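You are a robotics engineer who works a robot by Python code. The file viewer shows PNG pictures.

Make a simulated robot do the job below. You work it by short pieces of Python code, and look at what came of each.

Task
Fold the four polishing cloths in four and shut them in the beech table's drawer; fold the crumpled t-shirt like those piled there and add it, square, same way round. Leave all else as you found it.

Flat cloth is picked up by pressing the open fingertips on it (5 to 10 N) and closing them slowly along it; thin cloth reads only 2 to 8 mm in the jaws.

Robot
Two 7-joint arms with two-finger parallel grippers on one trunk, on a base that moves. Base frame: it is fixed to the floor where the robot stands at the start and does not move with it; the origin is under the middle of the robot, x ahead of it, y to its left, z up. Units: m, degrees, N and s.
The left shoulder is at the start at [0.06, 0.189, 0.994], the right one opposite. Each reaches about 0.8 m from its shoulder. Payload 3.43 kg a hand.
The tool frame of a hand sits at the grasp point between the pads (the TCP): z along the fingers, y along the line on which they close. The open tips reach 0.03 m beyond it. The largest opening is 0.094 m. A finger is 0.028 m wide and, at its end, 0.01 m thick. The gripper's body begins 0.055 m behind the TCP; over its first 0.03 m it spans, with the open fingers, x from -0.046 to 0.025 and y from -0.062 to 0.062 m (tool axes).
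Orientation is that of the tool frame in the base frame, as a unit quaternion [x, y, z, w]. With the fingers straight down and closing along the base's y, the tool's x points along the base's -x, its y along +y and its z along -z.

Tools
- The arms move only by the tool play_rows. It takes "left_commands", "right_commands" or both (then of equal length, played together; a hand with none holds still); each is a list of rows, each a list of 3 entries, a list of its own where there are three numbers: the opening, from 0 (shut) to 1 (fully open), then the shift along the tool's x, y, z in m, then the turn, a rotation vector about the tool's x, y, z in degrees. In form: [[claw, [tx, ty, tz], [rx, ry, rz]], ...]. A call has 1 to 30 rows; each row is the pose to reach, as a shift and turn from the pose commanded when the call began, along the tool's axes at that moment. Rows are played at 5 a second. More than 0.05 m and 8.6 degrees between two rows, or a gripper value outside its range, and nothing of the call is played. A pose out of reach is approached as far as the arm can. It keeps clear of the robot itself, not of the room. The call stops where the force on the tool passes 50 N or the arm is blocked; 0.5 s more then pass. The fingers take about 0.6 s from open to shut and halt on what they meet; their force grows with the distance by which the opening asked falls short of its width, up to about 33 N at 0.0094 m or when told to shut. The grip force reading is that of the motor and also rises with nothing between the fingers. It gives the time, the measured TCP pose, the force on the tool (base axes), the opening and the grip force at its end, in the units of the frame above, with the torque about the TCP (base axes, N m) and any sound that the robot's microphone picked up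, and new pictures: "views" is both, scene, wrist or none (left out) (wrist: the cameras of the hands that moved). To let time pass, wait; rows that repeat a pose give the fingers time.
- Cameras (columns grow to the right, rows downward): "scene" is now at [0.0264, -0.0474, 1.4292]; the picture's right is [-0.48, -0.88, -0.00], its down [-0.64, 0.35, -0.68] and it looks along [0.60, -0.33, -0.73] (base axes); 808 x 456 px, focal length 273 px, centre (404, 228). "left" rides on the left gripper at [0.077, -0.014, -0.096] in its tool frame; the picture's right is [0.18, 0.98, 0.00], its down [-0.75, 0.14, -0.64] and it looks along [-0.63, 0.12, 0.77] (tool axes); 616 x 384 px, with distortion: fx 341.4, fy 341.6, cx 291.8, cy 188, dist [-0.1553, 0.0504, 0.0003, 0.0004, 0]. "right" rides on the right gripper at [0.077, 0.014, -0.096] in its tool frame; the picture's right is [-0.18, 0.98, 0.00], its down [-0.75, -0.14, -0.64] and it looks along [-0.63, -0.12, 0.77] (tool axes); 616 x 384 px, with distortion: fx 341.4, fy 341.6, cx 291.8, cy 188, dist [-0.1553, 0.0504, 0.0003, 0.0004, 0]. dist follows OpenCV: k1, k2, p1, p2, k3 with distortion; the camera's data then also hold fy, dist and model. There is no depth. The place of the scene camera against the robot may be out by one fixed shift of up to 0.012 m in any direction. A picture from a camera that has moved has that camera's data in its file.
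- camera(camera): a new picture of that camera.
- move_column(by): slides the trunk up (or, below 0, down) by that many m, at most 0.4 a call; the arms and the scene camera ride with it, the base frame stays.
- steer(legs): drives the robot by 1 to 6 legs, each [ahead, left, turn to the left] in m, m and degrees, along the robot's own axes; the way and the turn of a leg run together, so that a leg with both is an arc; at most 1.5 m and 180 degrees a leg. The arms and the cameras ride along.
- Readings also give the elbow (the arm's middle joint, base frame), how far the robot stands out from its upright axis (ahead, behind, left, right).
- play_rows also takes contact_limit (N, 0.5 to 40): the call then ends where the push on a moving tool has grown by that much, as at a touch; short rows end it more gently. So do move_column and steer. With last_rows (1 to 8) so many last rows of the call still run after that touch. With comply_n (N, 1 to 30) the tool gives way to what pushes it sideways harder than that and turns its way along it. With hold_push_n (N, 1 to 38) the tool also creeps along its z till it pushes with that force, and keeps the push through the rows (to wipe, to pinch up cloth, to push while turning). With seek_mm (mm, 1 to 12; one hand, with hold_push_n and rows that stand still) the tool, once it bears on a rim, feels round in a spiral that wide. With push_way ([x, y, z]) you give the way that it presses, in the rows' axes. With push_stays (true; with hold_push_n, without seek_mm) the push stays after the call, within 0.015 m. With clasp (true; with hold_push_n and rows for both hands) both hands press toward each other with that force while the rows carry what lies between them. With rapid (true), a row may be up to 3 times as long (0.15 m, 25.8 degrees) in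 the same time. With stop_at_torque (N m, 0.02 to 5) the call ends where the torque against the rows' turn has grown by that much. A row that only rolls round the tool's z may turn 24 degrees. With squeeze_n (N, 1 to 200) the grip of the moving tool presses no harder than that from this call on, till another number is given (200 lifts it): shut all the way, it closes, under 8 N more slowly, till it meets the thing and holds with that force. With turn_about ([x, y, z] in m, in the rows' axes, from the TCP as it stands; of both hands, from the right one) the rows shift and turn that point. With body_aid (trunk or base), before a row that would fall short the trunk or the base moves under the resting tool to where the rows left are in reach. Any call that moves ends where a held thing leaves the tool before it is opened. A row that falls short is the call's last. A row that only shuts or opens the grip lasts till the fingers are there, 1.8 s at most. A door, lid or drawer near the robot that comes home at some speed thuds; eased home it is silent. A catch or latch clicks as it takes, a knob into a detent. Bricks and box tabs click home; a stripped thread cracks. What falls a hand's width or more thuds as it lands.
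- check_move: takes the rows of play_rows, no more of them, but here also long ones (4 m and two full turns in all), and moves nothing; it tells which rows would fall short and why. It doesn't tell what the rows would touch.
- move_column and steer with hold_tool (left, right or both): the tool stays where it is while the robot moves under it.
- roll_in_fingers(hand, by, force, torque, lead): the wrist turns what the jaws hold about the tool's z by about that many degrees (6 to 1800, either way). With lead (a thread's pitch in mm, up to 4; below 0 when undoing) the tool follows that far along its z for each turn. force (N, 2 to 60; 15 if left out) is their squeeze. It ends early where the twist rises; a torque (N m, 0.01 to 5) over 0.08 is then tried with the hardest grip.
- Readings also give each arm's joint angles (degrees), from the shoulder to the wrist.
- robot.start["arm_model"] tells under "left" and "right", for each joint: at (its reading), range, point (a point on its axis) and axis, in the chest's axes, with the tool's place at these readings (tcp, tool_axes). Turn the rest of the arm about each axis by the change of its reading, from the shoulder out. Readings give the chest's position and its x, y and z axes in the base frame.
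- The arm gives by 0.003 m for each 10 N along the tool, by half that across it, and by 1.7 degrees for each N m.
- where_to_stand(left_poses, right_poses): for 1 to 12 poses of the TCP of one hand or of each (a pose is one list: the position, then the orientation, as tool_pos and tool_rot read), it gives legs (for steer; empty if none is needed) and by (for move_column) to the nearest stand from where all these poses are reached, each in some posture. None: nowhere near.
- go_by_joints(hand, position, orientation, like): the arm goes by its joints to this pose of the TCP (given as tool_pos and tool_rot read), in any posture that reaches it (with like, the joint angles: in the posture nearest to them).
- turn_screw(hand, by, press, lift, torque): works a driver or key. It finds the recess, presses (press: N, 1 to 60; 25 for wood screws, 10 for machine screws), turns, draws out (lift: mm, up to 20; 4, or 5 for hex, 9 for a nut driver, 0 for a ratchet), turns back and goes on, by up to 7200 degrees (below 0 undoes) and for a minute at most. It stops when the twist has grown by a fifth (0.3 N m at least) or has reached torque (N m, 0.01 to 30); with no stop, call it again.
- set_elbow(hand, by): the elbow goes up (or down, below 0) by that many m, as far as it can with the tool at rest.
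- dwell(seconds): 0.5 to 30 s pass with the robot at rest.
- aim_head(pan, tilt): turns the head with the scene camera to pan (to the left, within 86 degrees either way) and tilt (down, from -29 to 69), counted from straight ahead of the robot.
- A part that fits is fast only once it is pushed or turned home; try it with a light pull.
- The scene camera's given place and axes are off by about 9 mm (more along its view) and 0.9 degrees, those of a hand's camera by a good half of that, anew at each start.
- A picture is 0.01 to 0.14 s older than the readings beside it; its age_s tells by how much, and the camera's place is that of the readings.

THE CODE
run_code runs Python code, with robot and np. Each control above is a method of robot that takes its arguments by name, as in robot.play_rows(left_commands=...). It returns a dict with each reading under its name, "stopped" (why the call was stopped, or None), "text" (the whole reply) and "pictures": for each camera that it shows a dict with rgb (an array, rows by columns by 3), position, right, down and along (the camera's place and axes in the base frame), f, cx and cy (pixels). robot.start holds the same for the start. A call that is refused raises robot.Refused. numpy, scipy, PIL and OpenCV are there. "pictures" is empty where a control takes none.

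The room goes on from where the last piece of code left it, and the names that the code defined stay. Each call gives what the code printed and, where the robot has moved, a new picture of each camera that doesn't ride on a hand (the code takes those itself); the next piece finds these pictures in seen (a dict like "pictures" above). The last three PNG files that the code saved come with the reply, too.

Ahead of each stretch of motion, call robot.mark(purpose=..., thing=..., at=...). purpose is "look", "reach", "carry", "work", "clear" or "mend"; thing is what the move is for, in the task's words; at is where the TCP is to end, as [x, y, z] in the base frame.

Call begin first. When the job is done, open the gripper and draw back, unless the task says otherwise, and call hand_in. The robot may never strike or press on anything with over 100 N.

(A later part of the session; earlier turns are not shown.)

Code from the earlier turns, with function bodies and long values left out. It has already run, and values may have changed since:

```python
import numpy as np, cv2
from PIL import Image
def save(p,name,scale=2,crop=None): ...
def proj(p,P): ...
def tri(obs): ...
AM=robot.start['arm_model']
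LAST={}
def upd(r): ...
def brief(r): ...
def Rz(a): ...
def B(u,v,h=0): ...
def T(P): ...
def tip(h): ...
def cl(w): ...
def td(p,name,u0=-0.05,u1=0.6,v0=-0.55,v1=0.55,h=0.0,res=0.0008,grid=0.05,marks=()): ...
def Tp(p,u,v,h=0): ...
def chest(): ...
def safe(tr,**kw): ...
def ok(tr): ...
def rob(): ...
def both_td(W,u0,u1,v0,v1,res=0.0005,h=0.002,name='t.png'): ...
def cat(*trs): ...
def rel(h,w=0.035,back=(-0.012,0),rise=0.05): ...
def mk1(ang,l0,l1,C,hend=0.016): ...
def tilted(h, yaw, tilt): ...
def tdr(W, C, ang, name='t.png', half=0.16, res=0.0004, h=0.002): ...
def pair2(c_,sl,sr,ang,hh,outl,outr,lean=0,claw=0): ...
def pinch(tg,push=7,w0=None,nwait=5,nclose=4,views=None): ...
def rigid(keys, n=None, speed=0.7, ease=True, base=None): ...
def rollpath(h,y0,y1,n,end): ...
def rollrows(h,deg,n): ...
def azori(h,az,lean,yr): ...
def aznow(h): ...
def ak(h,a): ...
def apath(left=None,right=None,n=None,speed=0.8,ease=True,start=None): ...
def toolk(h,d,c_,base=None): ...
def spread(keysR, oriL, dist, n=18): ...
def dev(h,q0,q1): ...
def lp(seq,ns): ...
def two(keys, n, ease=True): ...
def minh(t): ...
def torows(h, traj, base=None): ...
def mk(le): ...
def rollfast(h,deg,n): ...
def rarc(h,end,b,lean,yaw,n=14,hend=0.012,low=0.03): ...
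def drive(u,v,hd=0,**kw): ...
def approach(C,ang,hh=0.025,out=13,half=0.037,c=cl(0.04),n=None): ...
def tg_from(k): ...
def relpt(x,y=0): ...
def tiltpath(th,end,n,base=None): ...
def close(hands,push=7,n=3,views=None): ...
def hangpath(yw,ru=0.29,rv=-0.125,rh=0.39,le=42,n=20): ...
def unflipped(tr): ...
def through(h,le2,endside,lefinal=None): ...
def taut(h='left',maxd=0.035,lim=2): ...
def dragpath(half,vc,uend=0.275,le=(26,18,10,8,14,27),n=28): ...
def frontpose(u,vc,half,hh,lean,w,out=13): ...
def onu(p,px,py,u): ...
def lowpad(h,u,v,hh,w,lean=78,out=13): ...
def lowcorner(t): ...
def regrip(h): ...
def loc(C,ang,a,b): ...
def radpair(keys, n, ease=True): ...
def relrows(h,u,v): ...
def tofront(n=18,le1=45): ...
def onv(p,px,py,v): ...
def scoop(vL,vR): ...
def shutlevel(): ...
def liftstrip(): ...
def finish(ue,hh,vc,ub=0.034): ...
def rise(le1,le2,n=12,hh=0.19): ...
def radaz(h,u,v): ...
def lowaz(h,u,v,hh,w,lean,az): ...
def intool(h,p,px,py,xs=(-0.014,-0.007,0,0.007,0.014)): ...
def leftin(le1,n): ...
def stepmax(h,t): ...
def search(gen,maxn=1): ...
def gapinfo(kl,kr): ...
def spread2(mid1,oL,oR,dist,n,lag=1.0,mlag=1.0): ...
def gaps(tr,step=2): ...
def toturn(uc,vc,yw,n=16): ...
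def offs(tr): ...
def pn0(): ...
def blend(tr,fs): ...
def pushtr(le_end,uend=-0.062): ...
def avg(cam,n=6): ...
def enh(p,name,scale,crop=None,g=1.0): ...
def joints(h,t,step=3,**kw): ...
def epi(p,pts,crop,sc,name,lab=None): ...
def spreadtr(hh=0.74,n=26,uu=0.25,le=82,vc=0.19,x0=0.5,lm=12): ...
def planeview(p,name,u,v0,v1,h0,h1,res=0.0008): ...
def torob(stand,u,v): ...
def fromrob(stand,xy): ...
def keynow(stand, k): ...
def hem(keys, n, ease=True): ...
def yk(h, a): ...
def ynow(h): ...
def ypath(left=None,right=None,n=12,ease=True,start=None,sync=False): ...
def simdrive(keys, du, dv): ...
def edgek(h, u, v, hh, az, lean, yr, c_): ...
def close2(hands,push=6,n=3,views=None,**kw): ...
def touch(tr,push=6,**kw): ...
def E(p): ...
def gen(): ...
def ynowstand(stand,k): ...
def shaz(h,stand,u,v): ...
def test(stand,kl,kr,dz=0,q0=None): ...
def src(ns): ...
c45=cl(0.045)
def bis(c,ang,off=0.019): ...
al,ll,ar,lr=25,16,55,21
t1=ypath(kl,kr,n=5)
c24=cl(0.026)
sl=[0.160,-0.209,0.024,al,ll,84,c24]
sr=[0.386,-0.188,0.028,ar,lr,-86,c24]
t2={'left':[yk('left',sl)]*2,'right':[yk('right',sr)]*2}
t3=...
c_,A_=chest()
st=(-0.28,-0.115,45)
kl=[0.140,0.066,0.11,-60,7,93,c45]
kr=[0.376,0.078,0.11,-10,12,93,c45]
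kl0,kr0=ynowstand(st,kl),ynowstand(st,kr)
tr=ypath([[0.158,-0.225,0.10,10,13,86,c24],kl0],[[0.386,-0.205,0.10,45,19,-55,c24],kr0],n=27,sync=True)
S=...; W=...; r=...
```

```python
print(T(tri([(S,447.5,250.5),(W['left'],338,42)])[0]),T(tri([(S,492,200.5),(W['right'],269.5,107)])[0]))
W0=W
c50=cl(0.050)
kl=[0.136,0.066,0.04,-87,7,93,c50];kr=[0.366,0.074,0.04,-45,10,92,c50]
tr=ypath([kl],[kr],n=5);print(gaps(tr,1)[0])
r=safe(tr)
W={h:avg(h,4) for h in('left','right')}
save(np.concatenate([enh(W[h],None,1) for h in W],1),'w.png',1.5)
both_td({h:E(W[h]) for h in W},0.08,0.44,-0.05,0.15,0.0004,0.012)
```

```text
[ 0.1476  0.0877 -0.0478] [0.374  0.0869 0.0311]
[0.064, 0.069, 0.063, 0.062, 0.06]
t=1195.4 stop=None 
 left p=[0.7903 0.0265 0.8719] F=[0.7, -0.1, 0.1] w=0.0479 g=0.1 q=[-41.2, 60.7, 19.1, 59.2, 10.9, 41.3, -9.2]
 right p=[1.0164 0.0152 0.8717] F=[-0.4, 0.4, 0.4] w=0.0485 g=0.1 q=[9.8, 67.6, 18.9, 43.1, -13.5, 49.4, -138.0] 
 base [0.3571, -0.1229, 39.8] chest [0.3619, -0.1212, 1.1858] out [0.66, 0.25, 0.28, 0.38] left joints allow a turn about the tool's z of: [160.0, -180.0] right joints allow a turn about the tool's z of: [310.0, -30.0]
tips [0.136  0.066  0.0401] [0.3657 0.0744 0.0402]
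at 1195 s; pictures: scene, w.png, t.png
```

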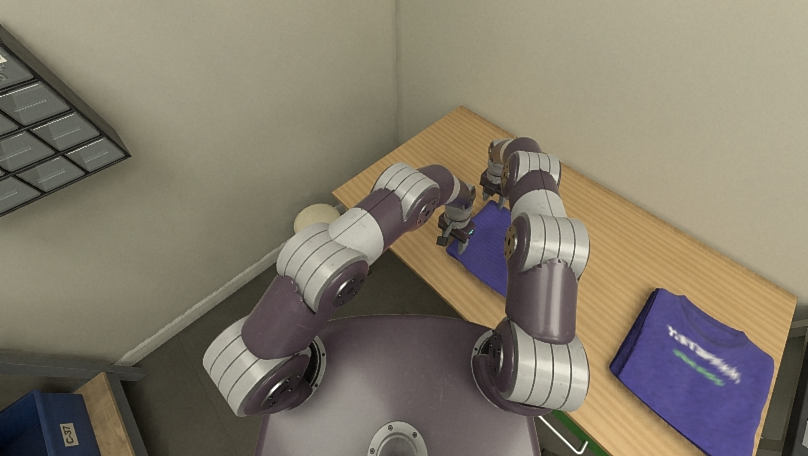

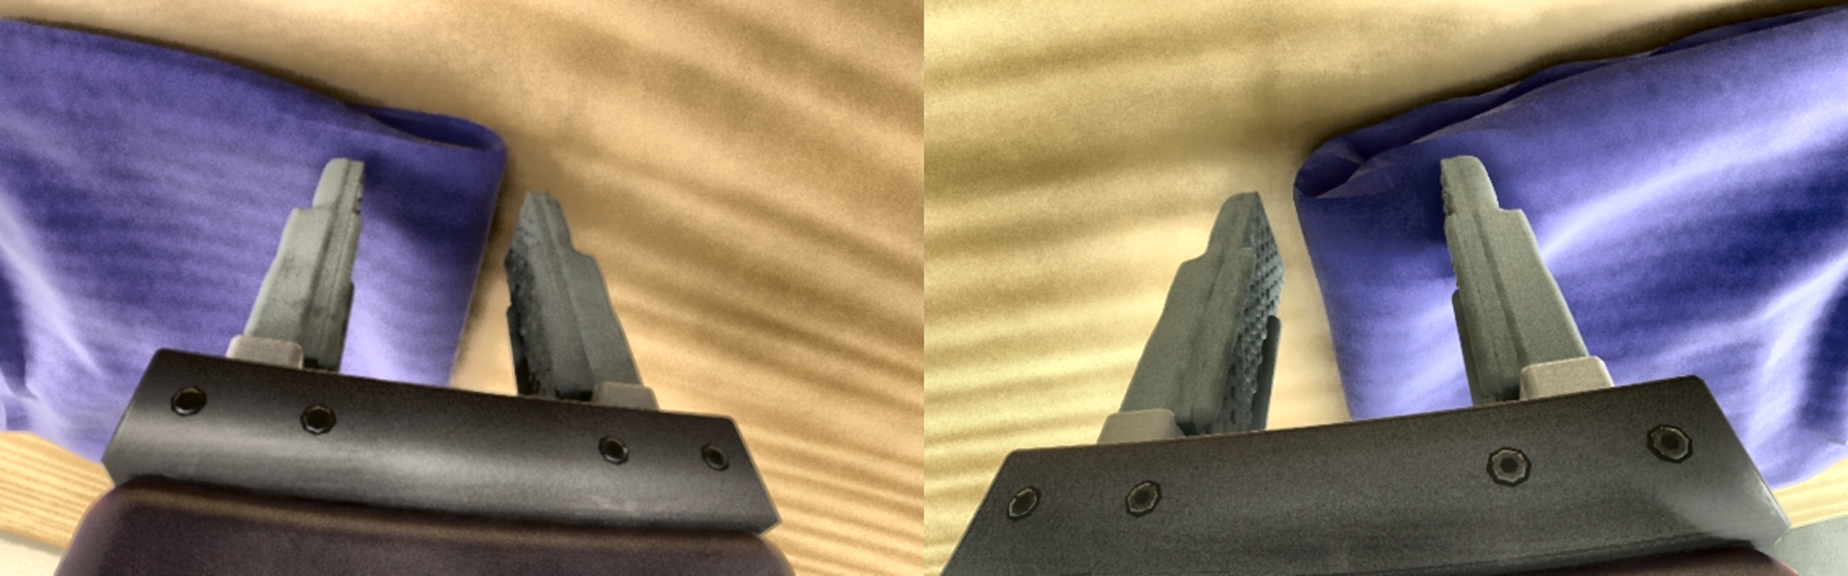

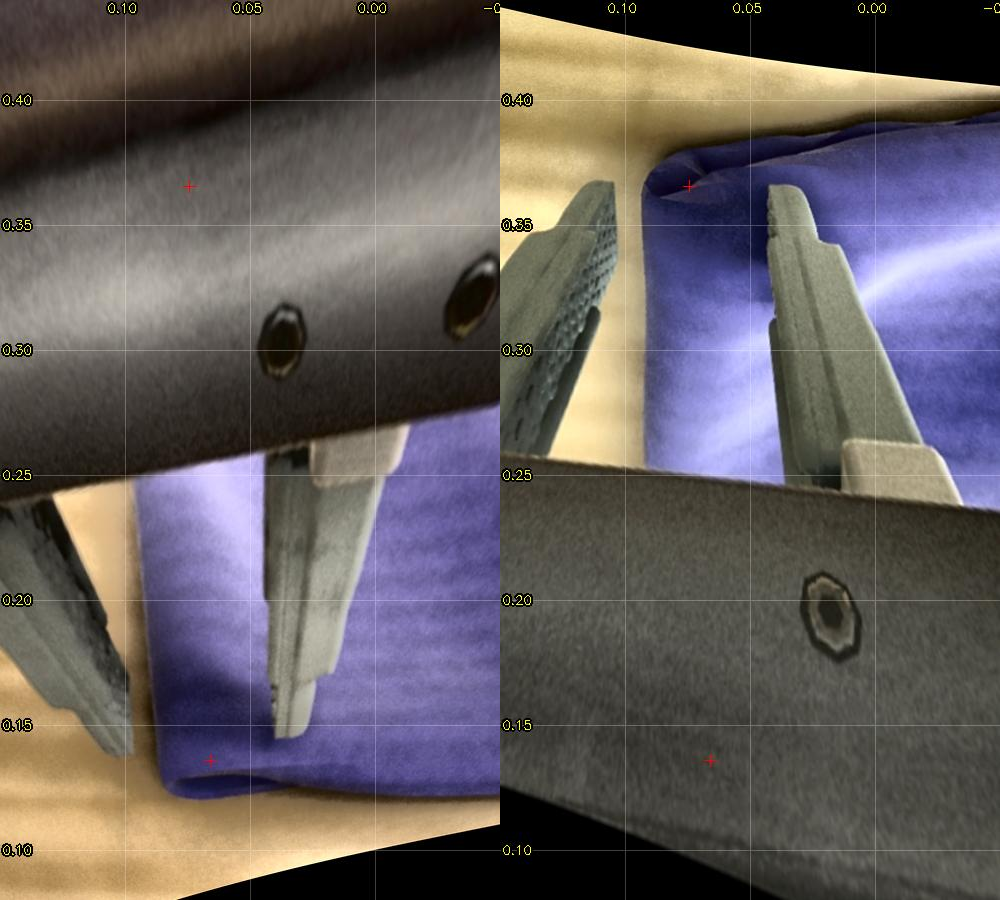

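```python
kl=[0.137,0.067,0.010,-87,7,93,c50];kr=[0.364,0.074,0.011,-45,10,92,c50]
tr=ypath([kl],[kr],n=4);r=safe(tr)
tr={h:[toolk(h,[0,0,d],c50) for d in(0.001,0.002,0.002)] for h in('left','right')}
g=touch(tr,6)
W={h:avg(h,3) for h in('left','right')}
save(np.concatenate([enh(W[h],None,1) for h in W],1),'w.png',1.5)
```

```text
t=1196.6 stop=None 
 left p=[0.7913 0.0274 0.8417] F=[0.3, 0.0, 0.6] w=0.0479 g=0.1 q=[-41.2, 66.1, 18.4, 55.4, 10.5, 40.8, -8.9]
 right p=[1.0159 0.0145 0.8432] F=[-0.5, 0.0, 1.8] w=0.0485 g=0.3 q=[10.0, 72.7, 17.8, 40.2, -13.0, 48.5, -138.4] 
 base [0.3572, -0.1229, 39.8] chest [0.3619, -0.1212, 1.1858] out [0.66, 0.25, 0.28, 0.38] left joints allow a turn about the tool's z of: [160.0, -180.0] right joints allow a turn about the tool's z of: [310.0, -30.0]
tips [0.1366 0.0672 0.0099] [0.3649 0.0737 0.0116]
pressed {'left': (array([0.1372, 0.0667, 0.0057]), [-0.2, 0.6, 4.1]), 'right': (array([0.3639, 0.0733, 0.009 ]), [-0.7, -0.1, 3.8])}
at 1198 s; pictures: scene, w.png
```

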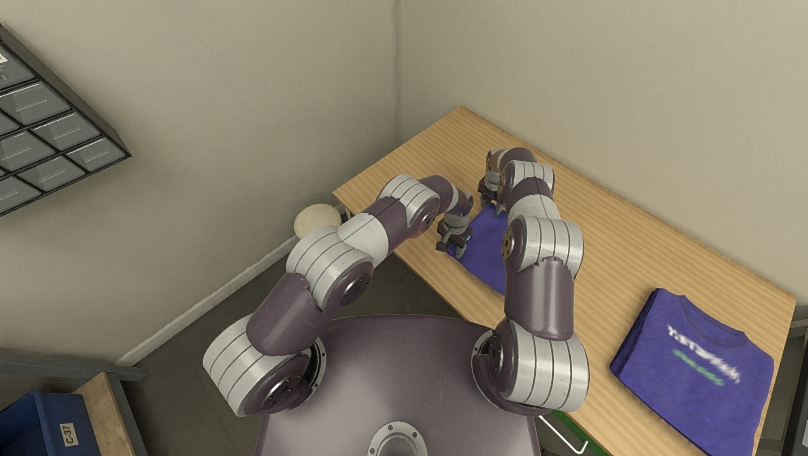

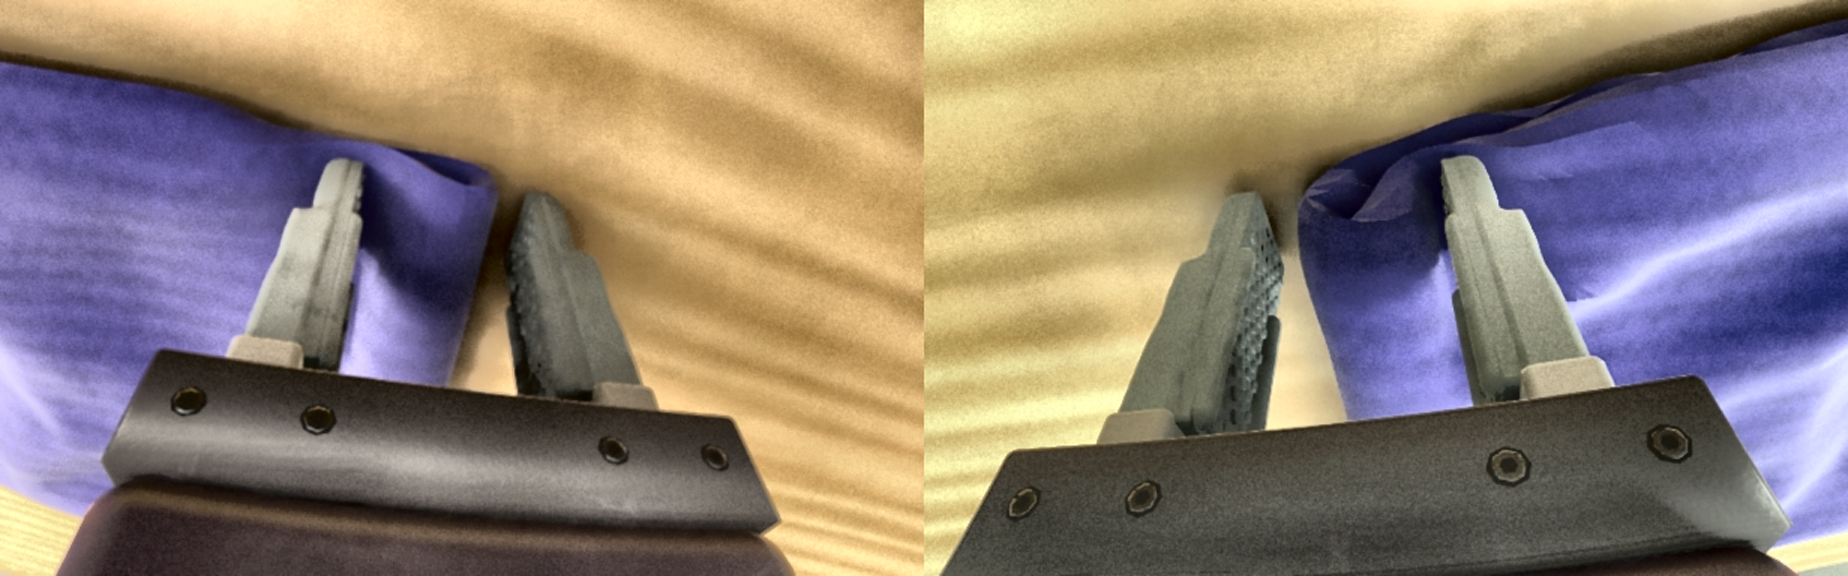

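```python
r=close2(('left','right'),5,5)
print(tip('left'),tip('right'))
W={h:avg(h,3) for h in('left','right')}
save(np.concatenate([enh(W[h],None,1) for h in W],1),'w.png',1.5)
```

```text
t=1200.3 stop=None 
 left p=[0.7925 0.027  0.8403] F=[1.3, -0.5, 6.1] w=0.0086 g=16.9 q=[-41.1, 66.8, 18.1, 54.6, 10.7, 41.0, -9.1]
 right p=[1.0158 0.014  0.8414] F=[-0.1, -0.4, 6.5] w=0.0086 g=20.8 q=[10.1, 73.4, 17.4, 39.7, -12.8, 48.6, -138.7] 
 base [0.3572, -0.1229, 39.8] chest [0.3608, -0.1219, 1.1858] out [0.66, 0.25, 0.28, 0.38] left joints allow a turn about the tool's z of: [160.0, -180.0] right joints allow a turn about the tool's z of: [310.0, -30.0]
[0.138  0.0668 0.0085] [0.3649 0.0733 0.0098]
at 1201 s; pictures: scene, w.png
```

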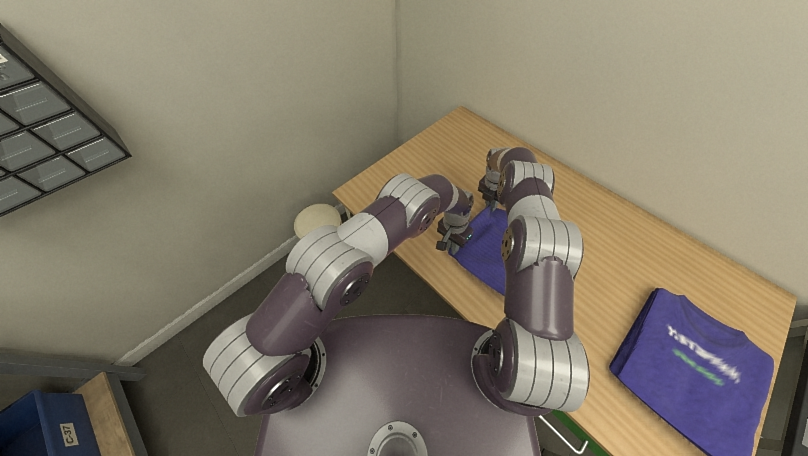

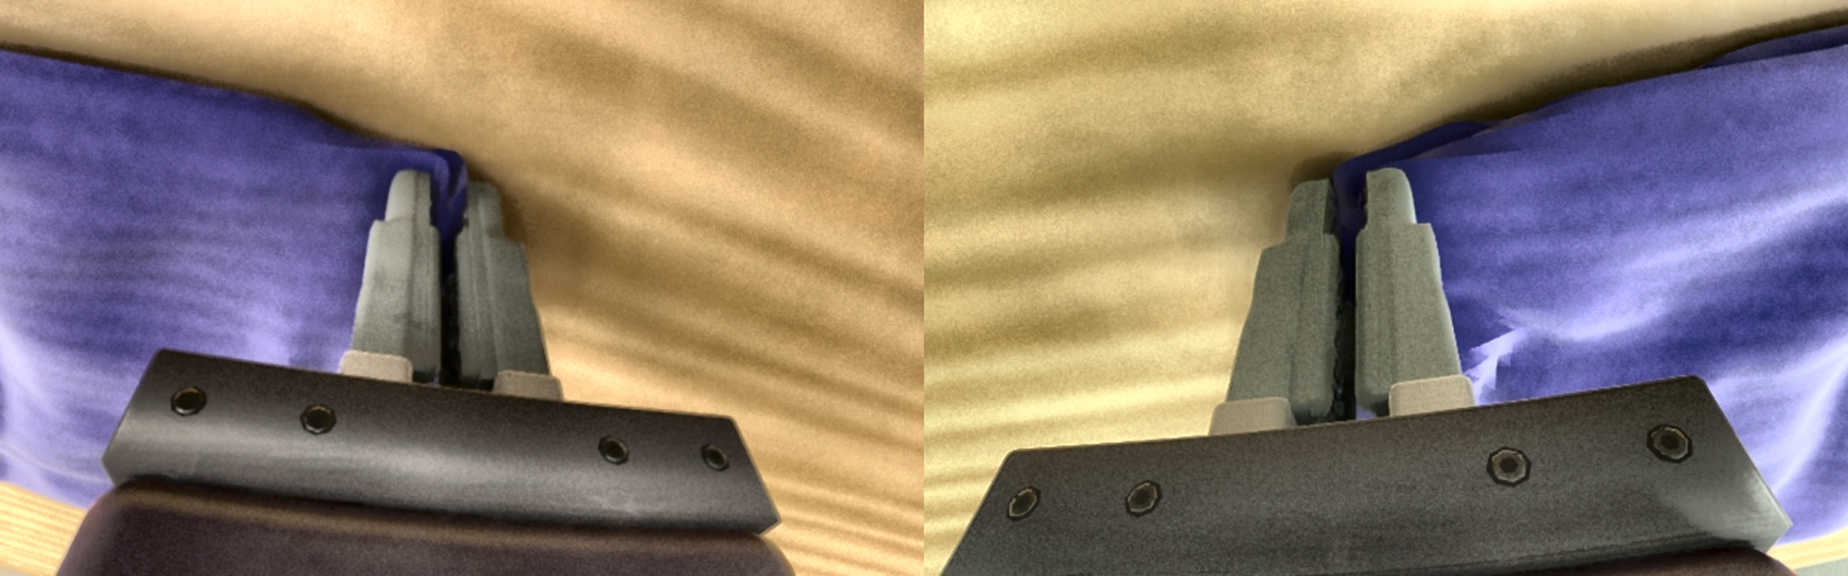

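```python
def pk(uc,vc,phi,h,az,lean,half=0.1137,c_=0,daz=0):
    a=np.radians(phi+90);e=np.array([np.cos(a),np.sin(a)])*half
    return [uc+e[0],vc+e[1],h,az-daz,lean,phi,c_],[uc-e[0],vc-e[1],h,az+daz,lean,phi,c_]
def ppath(ks,n,start=None,ease=True):
    return ypath([k[0] for k in ks],[k[1] for k in ks],n=n,sync=True,start=start,ease=ease)
print(np.round(ynow('left'),3),np.round(ynow('right'),3))
k1=pk(0.251,0.06,91.5,0.07,-50,5);k2=pk(0.248,0.05,90,0.20,35,15)
k3=pk(0.24,0.09,80,0.33,50,28);k4=pk(0.215,0.20,62,0.42,50,38);k5=pk(0.18,0.343,44.8,0.44,44.8,44,daz=6)
for k in(k2,k3,k4,k5): test(rob(),*k)
tr=ppath([k1,k2,k3,k4,k5],30);print(ok(tr),[stepmax(h,t) for h,t in tr.items()],gaps(tr,2))
print(joints('left',tr['left'],4));print(joints('right',tr['right'],4))
```

```text
[  0.138   0.067   0.009 -87.854   6.998  93.048   0.   ] [  0.365   0.073   0.01  -46.282   9.609  92.124   0.   ]
{'left': ([-51, 34, 18, 80, -16, 37, 18], 0.0), 'right': ([17, 38, 14, 79, 3, 34, -154], 0.0)} gap 0.057
{'left': ([-50, 20, 16, 83, -31, 48, 13], 0.0), 'right': ([19, 22, 13, 85, 19, 36, -156], 0.0)} gap 0.073
{'left': ([-33, 13, 13, 84, -34, 43, -20], 0.0), 'right': ([9, 16, 9, 86, 15, 33, -125], 0.0)} gap 0.132
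{'left': ([-8, 22, 6, 79, -2, 29, -81], 0.0), 'right': ([-8, 21, 7, 79, -3, 29, -80], 0.0)} gap 0.144
(True, 'every row is in reach') [np.float64(0.5367944642941724), np.float64(0.49523981933124445)] ([0.062, 0.061, 0.065, 0.071, 0.067, 0.07, 0.072, 0.073, 0.09, 0.111, 0.125, 0.134, 0.139, 0.141, 0.148], array([-10.,  19.,   9.,  79.,  -6.,  29., -75.]), array([ -6.,  14.,  20.,  72.,  -1.,  31., -84.]))
[(0, [-42, 64, 19, 57, 10, 40, -9], np.float64(0.0), np.float64(0.0)), (4, [-44, 49, 21, 68, 7, 36, -5], np.float64(0.0), np.float64(0.0)), (8, [-49, 33, 23, 78, -12, 35, 14], np.float64(0.0), np.float64(0.0)), (12, [-50, 23, 20, 81, -26, 43, 16], np.float64(0.0), np.float64(0.0)), (16, [-44, 16, 17, 84, -33, 47, 3], np.float64(0.0), np.float64(0.0)), (20, [-34, 13, 14, 84, -34, 44, -19], np.float64(0.0), np.float64(0.0)), (24, [-20, 14, 12, 83, -24, 33, -46], np.float64(0.0), np.float64(0.0)), (28, [-10, 19, 10, 79, -6, 29, -75], np.float64(0.0), np.float64(0.0)), (29, [-8, 20, 9, 77, -2, 29, -81], np.float64(0.0), np.float64(0.0))]
[(0, [11, 71, 18, 41, -11, 49, -140], np.float64(0.0), np.float64(0.0)), (4, [13, 57, 21, 51, -8, 49, -143], np.float64(0.0), np.float64(0.0)), (8, [16, 35, 27, 68, -2, 36, -150], np.float64(0.0), np.float64(0.0)), (12, [18, 21, 27, 75, 12, 36, -154], np.float64(0.0), np.float64(0.0)), (16, [15, 13, 24, 77, 18, 37, -145], np.float64(0.0), np.float64(0.0)), (20, [9, 10, 21, 77, 15, 35, -126], np.float64(0.0), np.float64(0.0)), (24, [0, 12, 20, 76, 7, 32, -103], np.float64(0.0), np.float64(0.0)), (28, [-6, 15, 19, 72, -1, 30, -84], np.float64(0.0), np.float64(0.0)), (29, [-8, 16, 19, 71, -3, 30, -81], np.float64(0.0), np.float64(0.0))]
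at 1201 s; pictures: scene
```

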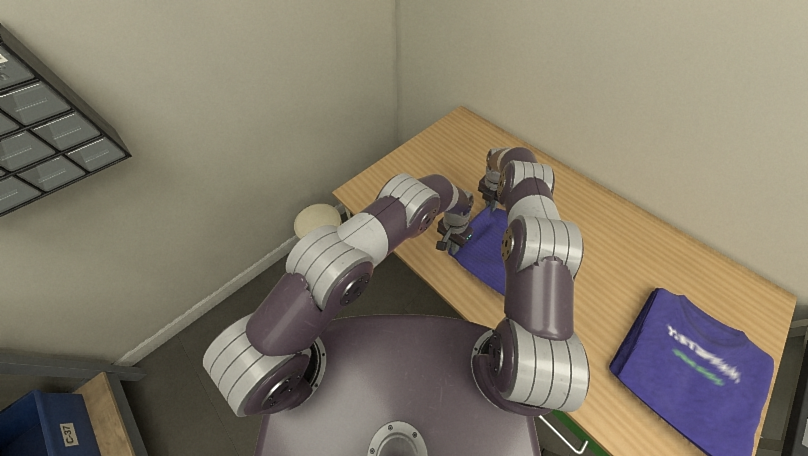

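```python
robot.mark(purpose='carry',thing="folded t-shirt to the pile",at=list(map(float,B(0.15,-0.585,0.07))))
tr=ppath([k1,k2],11);r=safe(tr)
S=avg('scene',3);W={h:avg(h,3) for h in('left','right')}
save(np.concatenate([enh(W[h],None,1) for h in W],1),'w.png',1.5);save(E(S),'s.png',3,(330,80,730,420))
```

```text
t=1203.4 stop=None 
 left p=[0.7808 0.0021 1.0286] F=[1.2, -0.2, -1.2] w=0.0076 g=13.9 q=[-50.8, 32.1, 22.5, 77.7, -16.3, 37.3, 18.0]
 right p=[ 1.0057 -0.0167  1.0291] F=[-1.3, 0.2, -0.5] w=0.0079 g=18.2 q=[16.8, 31.0, 28.5, 69.7, 2.6, 35.4, -153.4] 
 base [0.3571, -0.1229, 39.8] chest [0.3612, -0.122, 1.1856] out [0.6, 0.25, 0.28, 0.42] left joints allow a turn about the tool's z of: [190.0, -150.0] right joints allow a turn about the tool's z of: [320.0, -10.0]
tips [0.1347 0.0491 0.1976] [0.3606 0.0499 0.1982]
at 1206 s; pictures: scene, w.png, s.png
```

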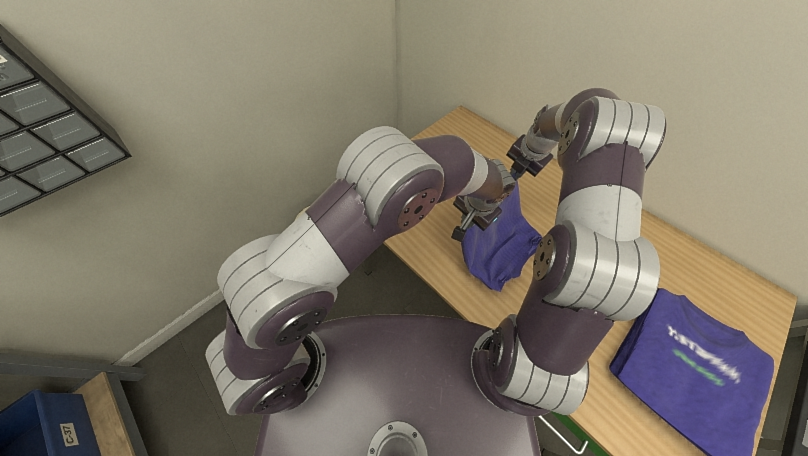

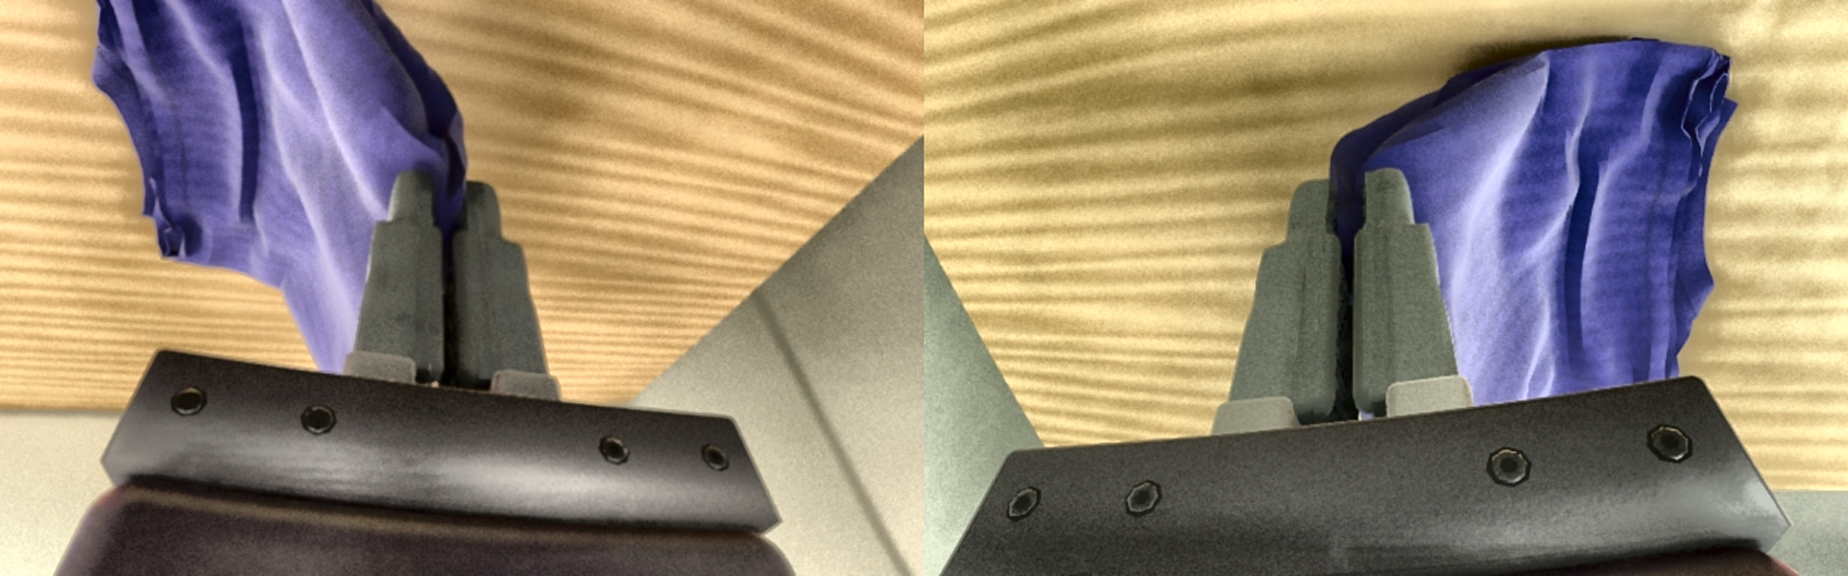

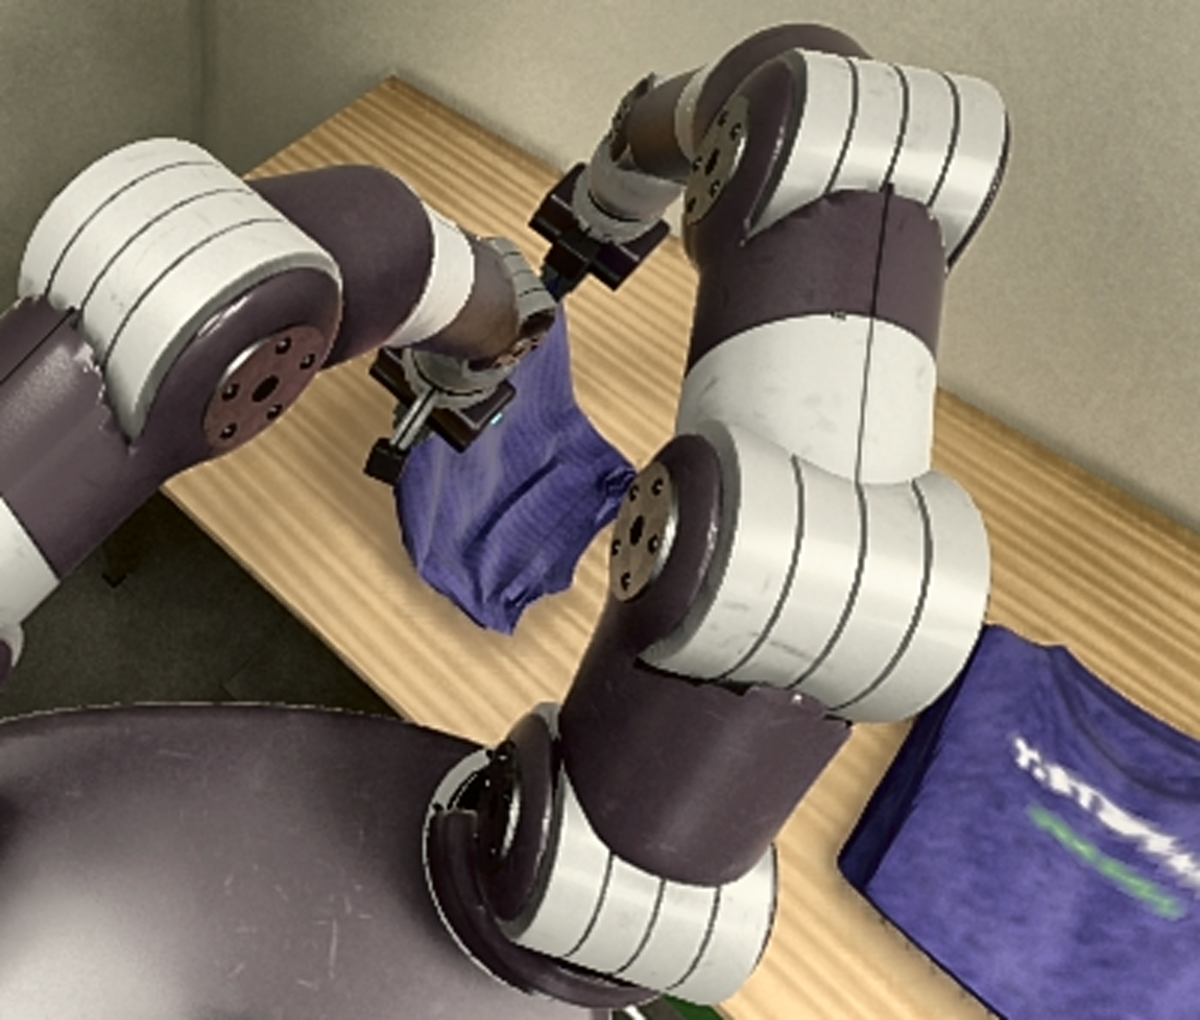

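```python
tr=ppath([k3,k4,k5],26);r=safe(tr)
S=avg('scene',3);W={h:avg(h,3) for h in('left','right')}
save(np.concatenate([enh(W[h],None,1) for h in W],1),'w.png',1.5);save(E(S),'s.png',4,(280,30,530,300))
```

```text
t=1216.1 stop=None 
 left p=[0.7671 0.371  1.2632] F=[0.7, -0.1, -0.7] w=0.0076 g=13.6 q=[-7.9, 19.7, 9.1, 78.2, -2.2, 28.9, -80.9]
 right p=[0.9154 0.193  1.2632] F=[-0.6, 0.5, -0.4] w=0.0073 g=16.4 q=[-7.7, 14.8, 19.2, 71.7, -2.8, 30.3, -80.2] 
 base [0.3572, -0.1229, 39.8] chest [0.3606, -0.1204, 1.1857] out [0.66, 0.25, 0.26, 0.26] left joints allow a turn about the tool's z of: [90.0, -250.0] right joints allow a turn about the tool's z of: [250.0, -90.0]
tips [0.0988 0.4239 0.4396] [0.259  0.2626 0.4396]
at 1217 s; pictures: scene, w.png, s.png
```

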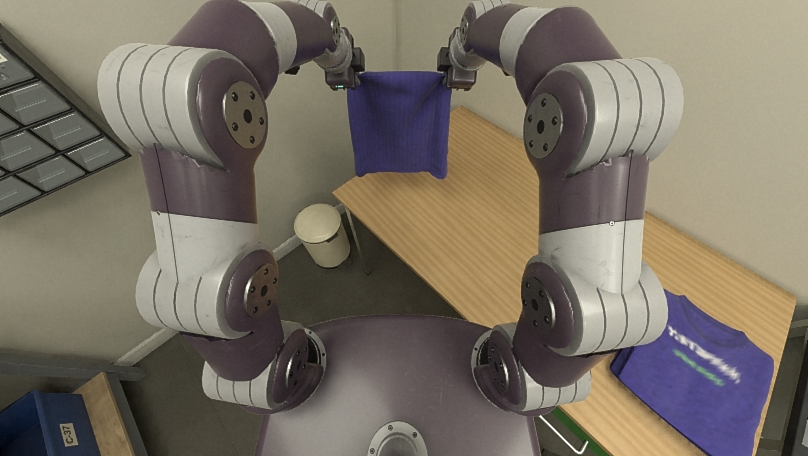

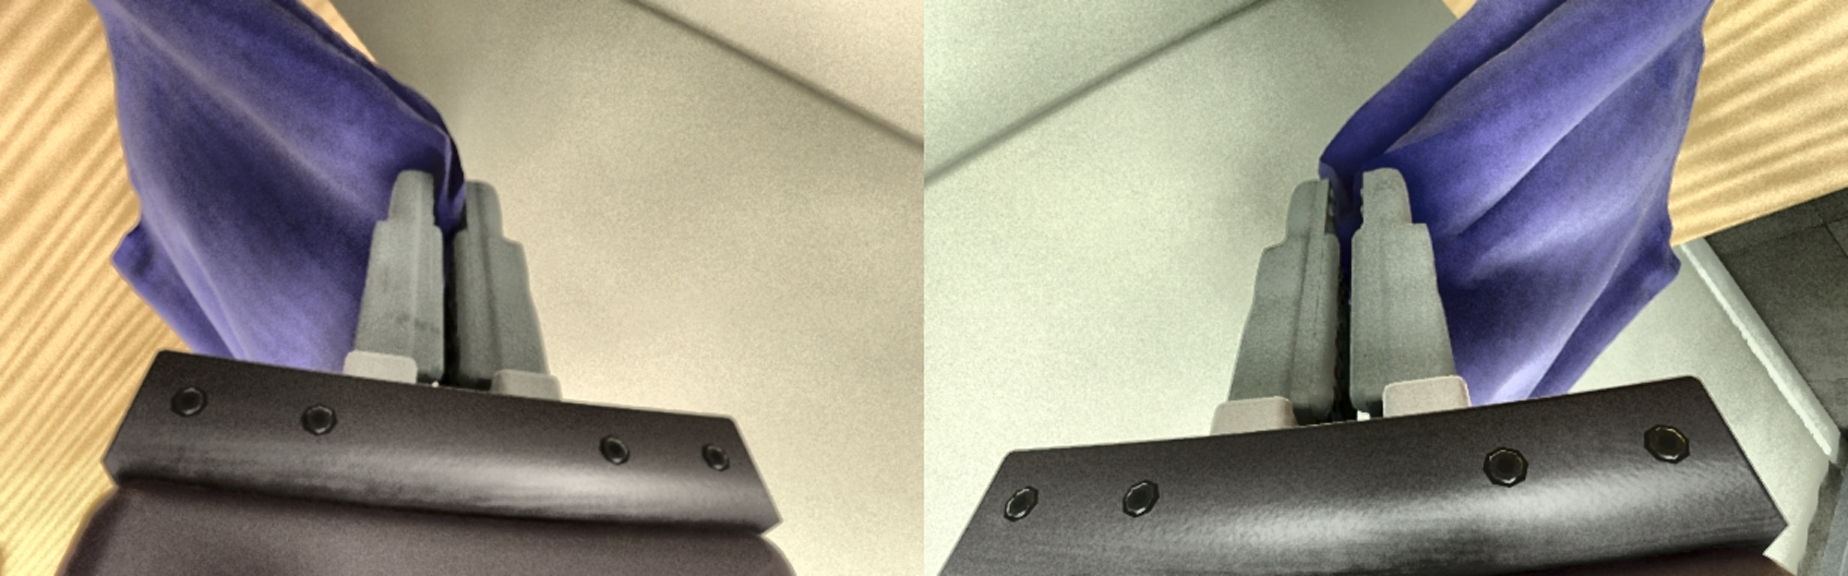

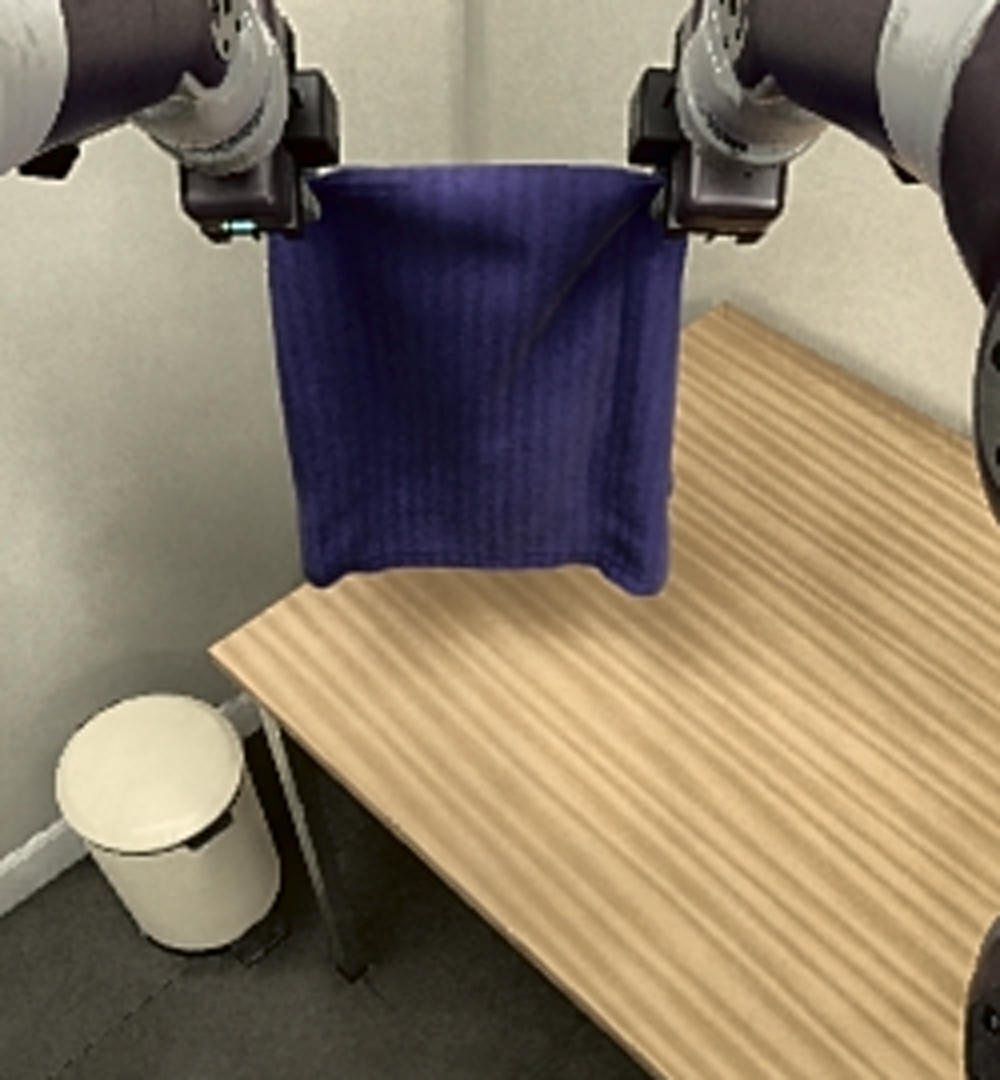

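```python
def legs(pts):
    p=rob();out=[]
    for u,v,hd in pts:
        dd=Rz(-p[2])[:2,:2]@(np.array([u,v])-p[:2]);turn=hd-p[2];th=np.radians(turn)
        if abs(turn)>0.3:
            M=np.array([[np.sin(th),np.cos(th)-1],[1-np.cos(th),np.sin(th)]])/th;dd=np.linalg.solve(M,dd)
        out.append([float(dd[0]),float(dd[1]),float(turn)]);p=np.array([u,v,hd])
    return out
L=legs([(-0.32,-0.35,22.4),(-0.295,-0.586,0)]);print(L)
r=upd(robot.steer(legs=L));brief(r);print(rob(),tip('left'),tip('right'))
S=avg('scene',4);W={h:avg(h,3) for h in('left','right')}
save(np.concatenate([enh(W[h],None,1) for h in W],1),'w.png',1.5);save(E(S),'s.png',4,(280,30,530,300))
td(E(S),'t.png',0.0,0.6,-0.85,-0.3,0.04,0.0006)
```

```text
[[-0.16105346272749005, -0.17468799647265243, -22.4], [-0.021451783659539404, -0.2378732880849929, -22.4]]
t=1220.5 stop=None 
 left p=[ 0.9425 -0.5382  1.2638] F=[0.5, -1.1, -0.7] w=0.0073 g=12.7 q=[-7.9, 19.7, 9.1, 78.2, -2.3, 28.9, -80.8]
 right p=[ 0.9192 -0.769   1.2632] F=[-0.2, 0.5, -0.5] w=0.0073 g=15.6 q=[-7.6, 14.8, 19.2, 71.7, -2.7, 30.2, -80.5] 
 base [0.303, -0.5897, -5.3] chest [0.3074, -0.5909, 1.1857] out [0.66, 0.26, 0.26, 0.27]
[-0.2961 -0.5866 -0.3   ] [ 0.3572 -0.4821  0.4402] [ 0.3542 -0.7096  0.4396]
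at 1223 s; pictures: scene, w.png, s.png, t.png
```

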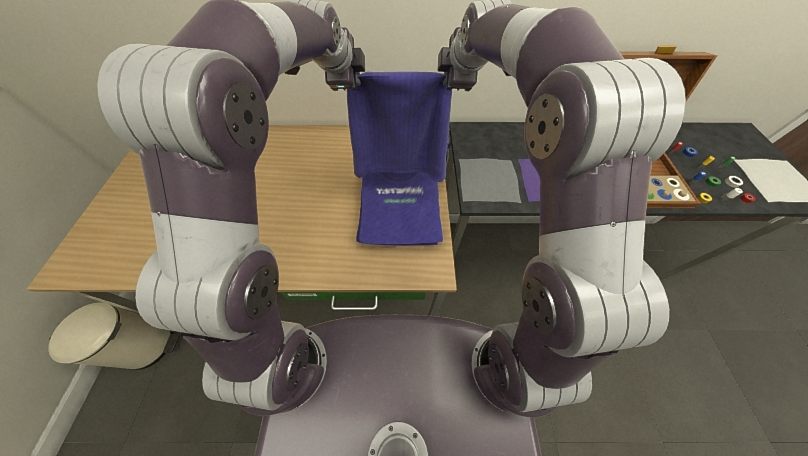

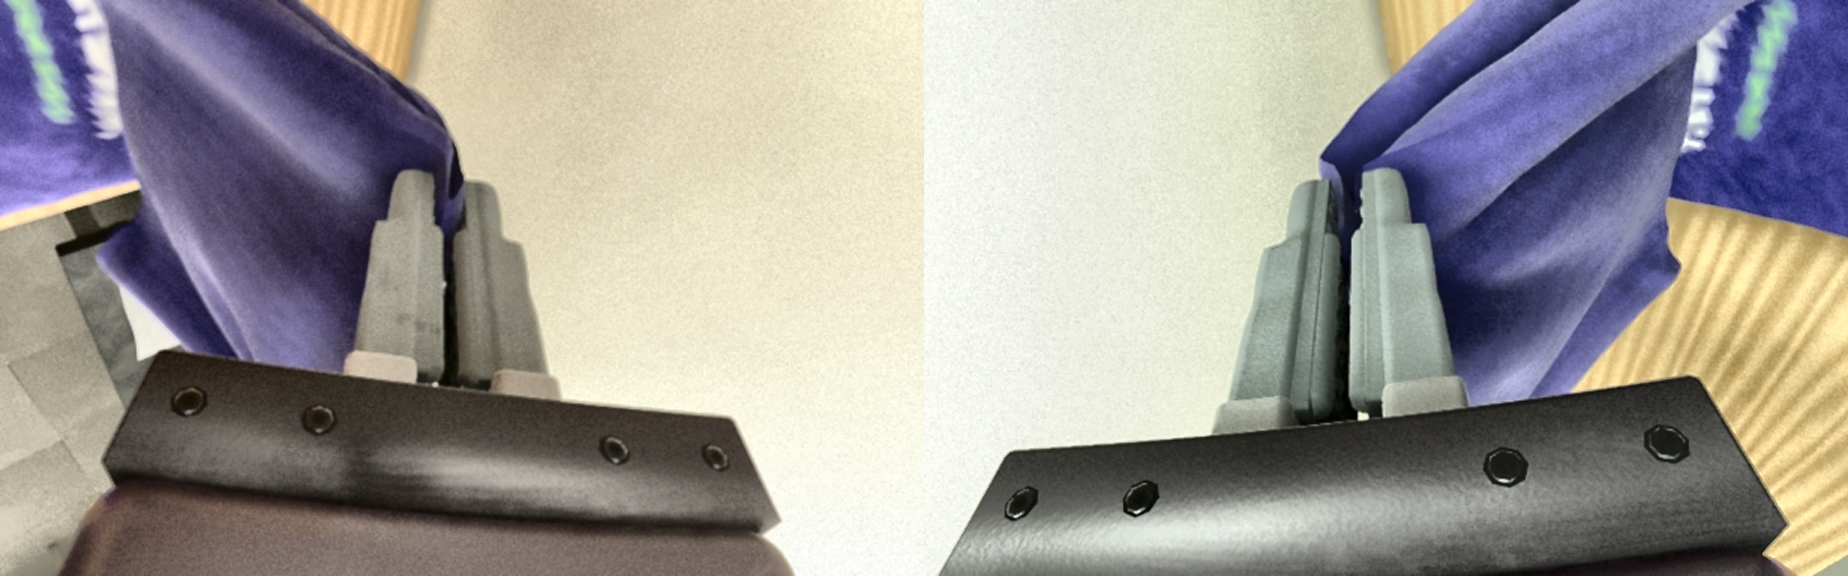

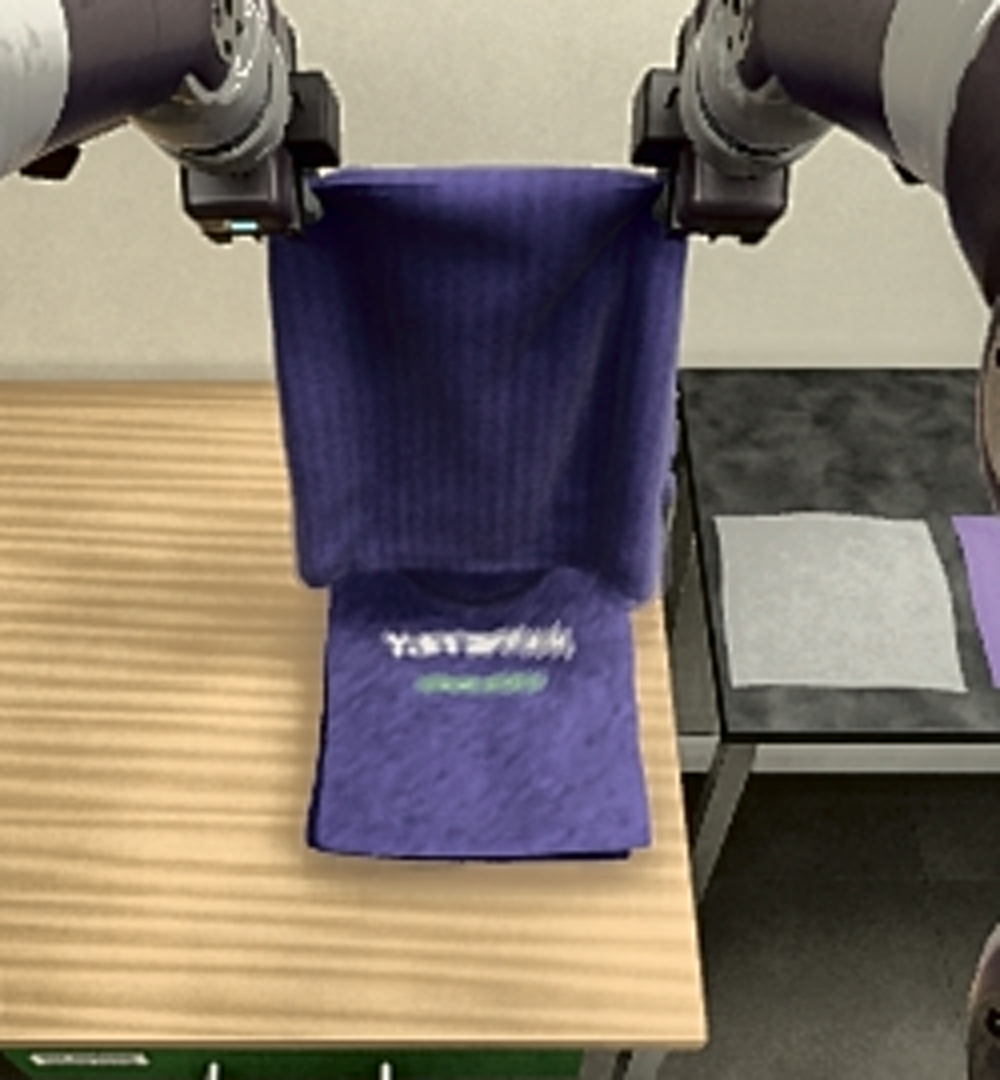

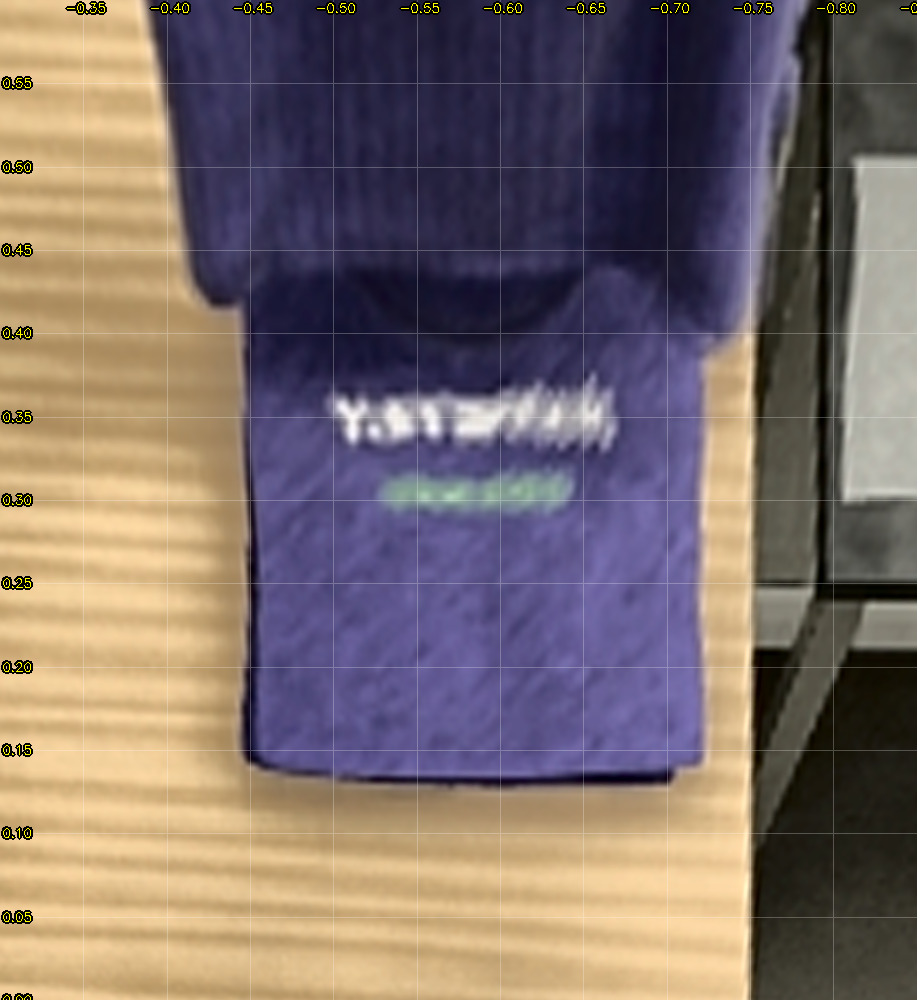

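```python
X,e=tri([(S,280+650/4,30+603/4),(W['left'],100/1.5,255/1.5)]);print('right bottom',T(X),e)
X,e=tri([(S,280+310/4,30+583/4),(W['right'],(1679-924)/1.5,268/1.5)]);print('left bottom',T(X),e)
for h in('left','right'): print(h,(proj(S,B(*tip(h)))-[280,30])*4)
# pile print in the wrist cameras
for nm,ob in dict(greenR=[(S,280+547/4,30+682/4),(W['left'],60/1.5,122/1.5)],greenL=[(S,280+415/4,30+684/4),(W['right'],(1748-924)/1.5,137/1.5)]).items():
    X,e=tri(ob);print(nm,T(X),e,Tp(ob[0][0],*ob[0][1:],0.04),Tp(ob[1][0],*ob[1][1:],0.04))
ims=[]
for h in W:
    td(E(W[h]),'tmp.jpg',0.0,0.6,-0.85,-0.3,0.04,0.001);ims.append(np.array(Image.open('tmp.jpg')))
Image.fromarray(np.concatenate(ims,1)).save('t.png')
print(np.round(ynow('left'),3),np.round(ynow('right'),3))
```

```text
right bottom [ 0.3065 -0.7222  0.1378] [array([-0.4,  0.4]), array([1.2, 0.9])]
left bottom [ 0.3212 -0.4538  0.1435] [array([0.9, 1.2]), array([-3. ,  2.1])]
left [295.4416 197.5462]
right [683.293  200.6522]
greenR [ 0.3175 -0.6489  0.0263] [array([ 0.8, -0.8]), array([-2.7, -2.2])] [ 0.3037 -0.6449  0.04  ] [ 0.3183 -0.6456  0.04  ]
greenL [ 0.3085 -0.5294  0.0305] [array([0.2, 0.2]), array([-0.7,  0.6])] [ 0.3022 -0.5294  0.04  ] [ 0.3069 -0.5357  0.04  ]
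[ 0.357 -0.482  0.44  -6.824 44.061 -0.86   0.   ] [ 0.354 -0.71   0.44   5.208 44.017 -0.86   0.   ]
at 1223 s; pictures: t.png
```

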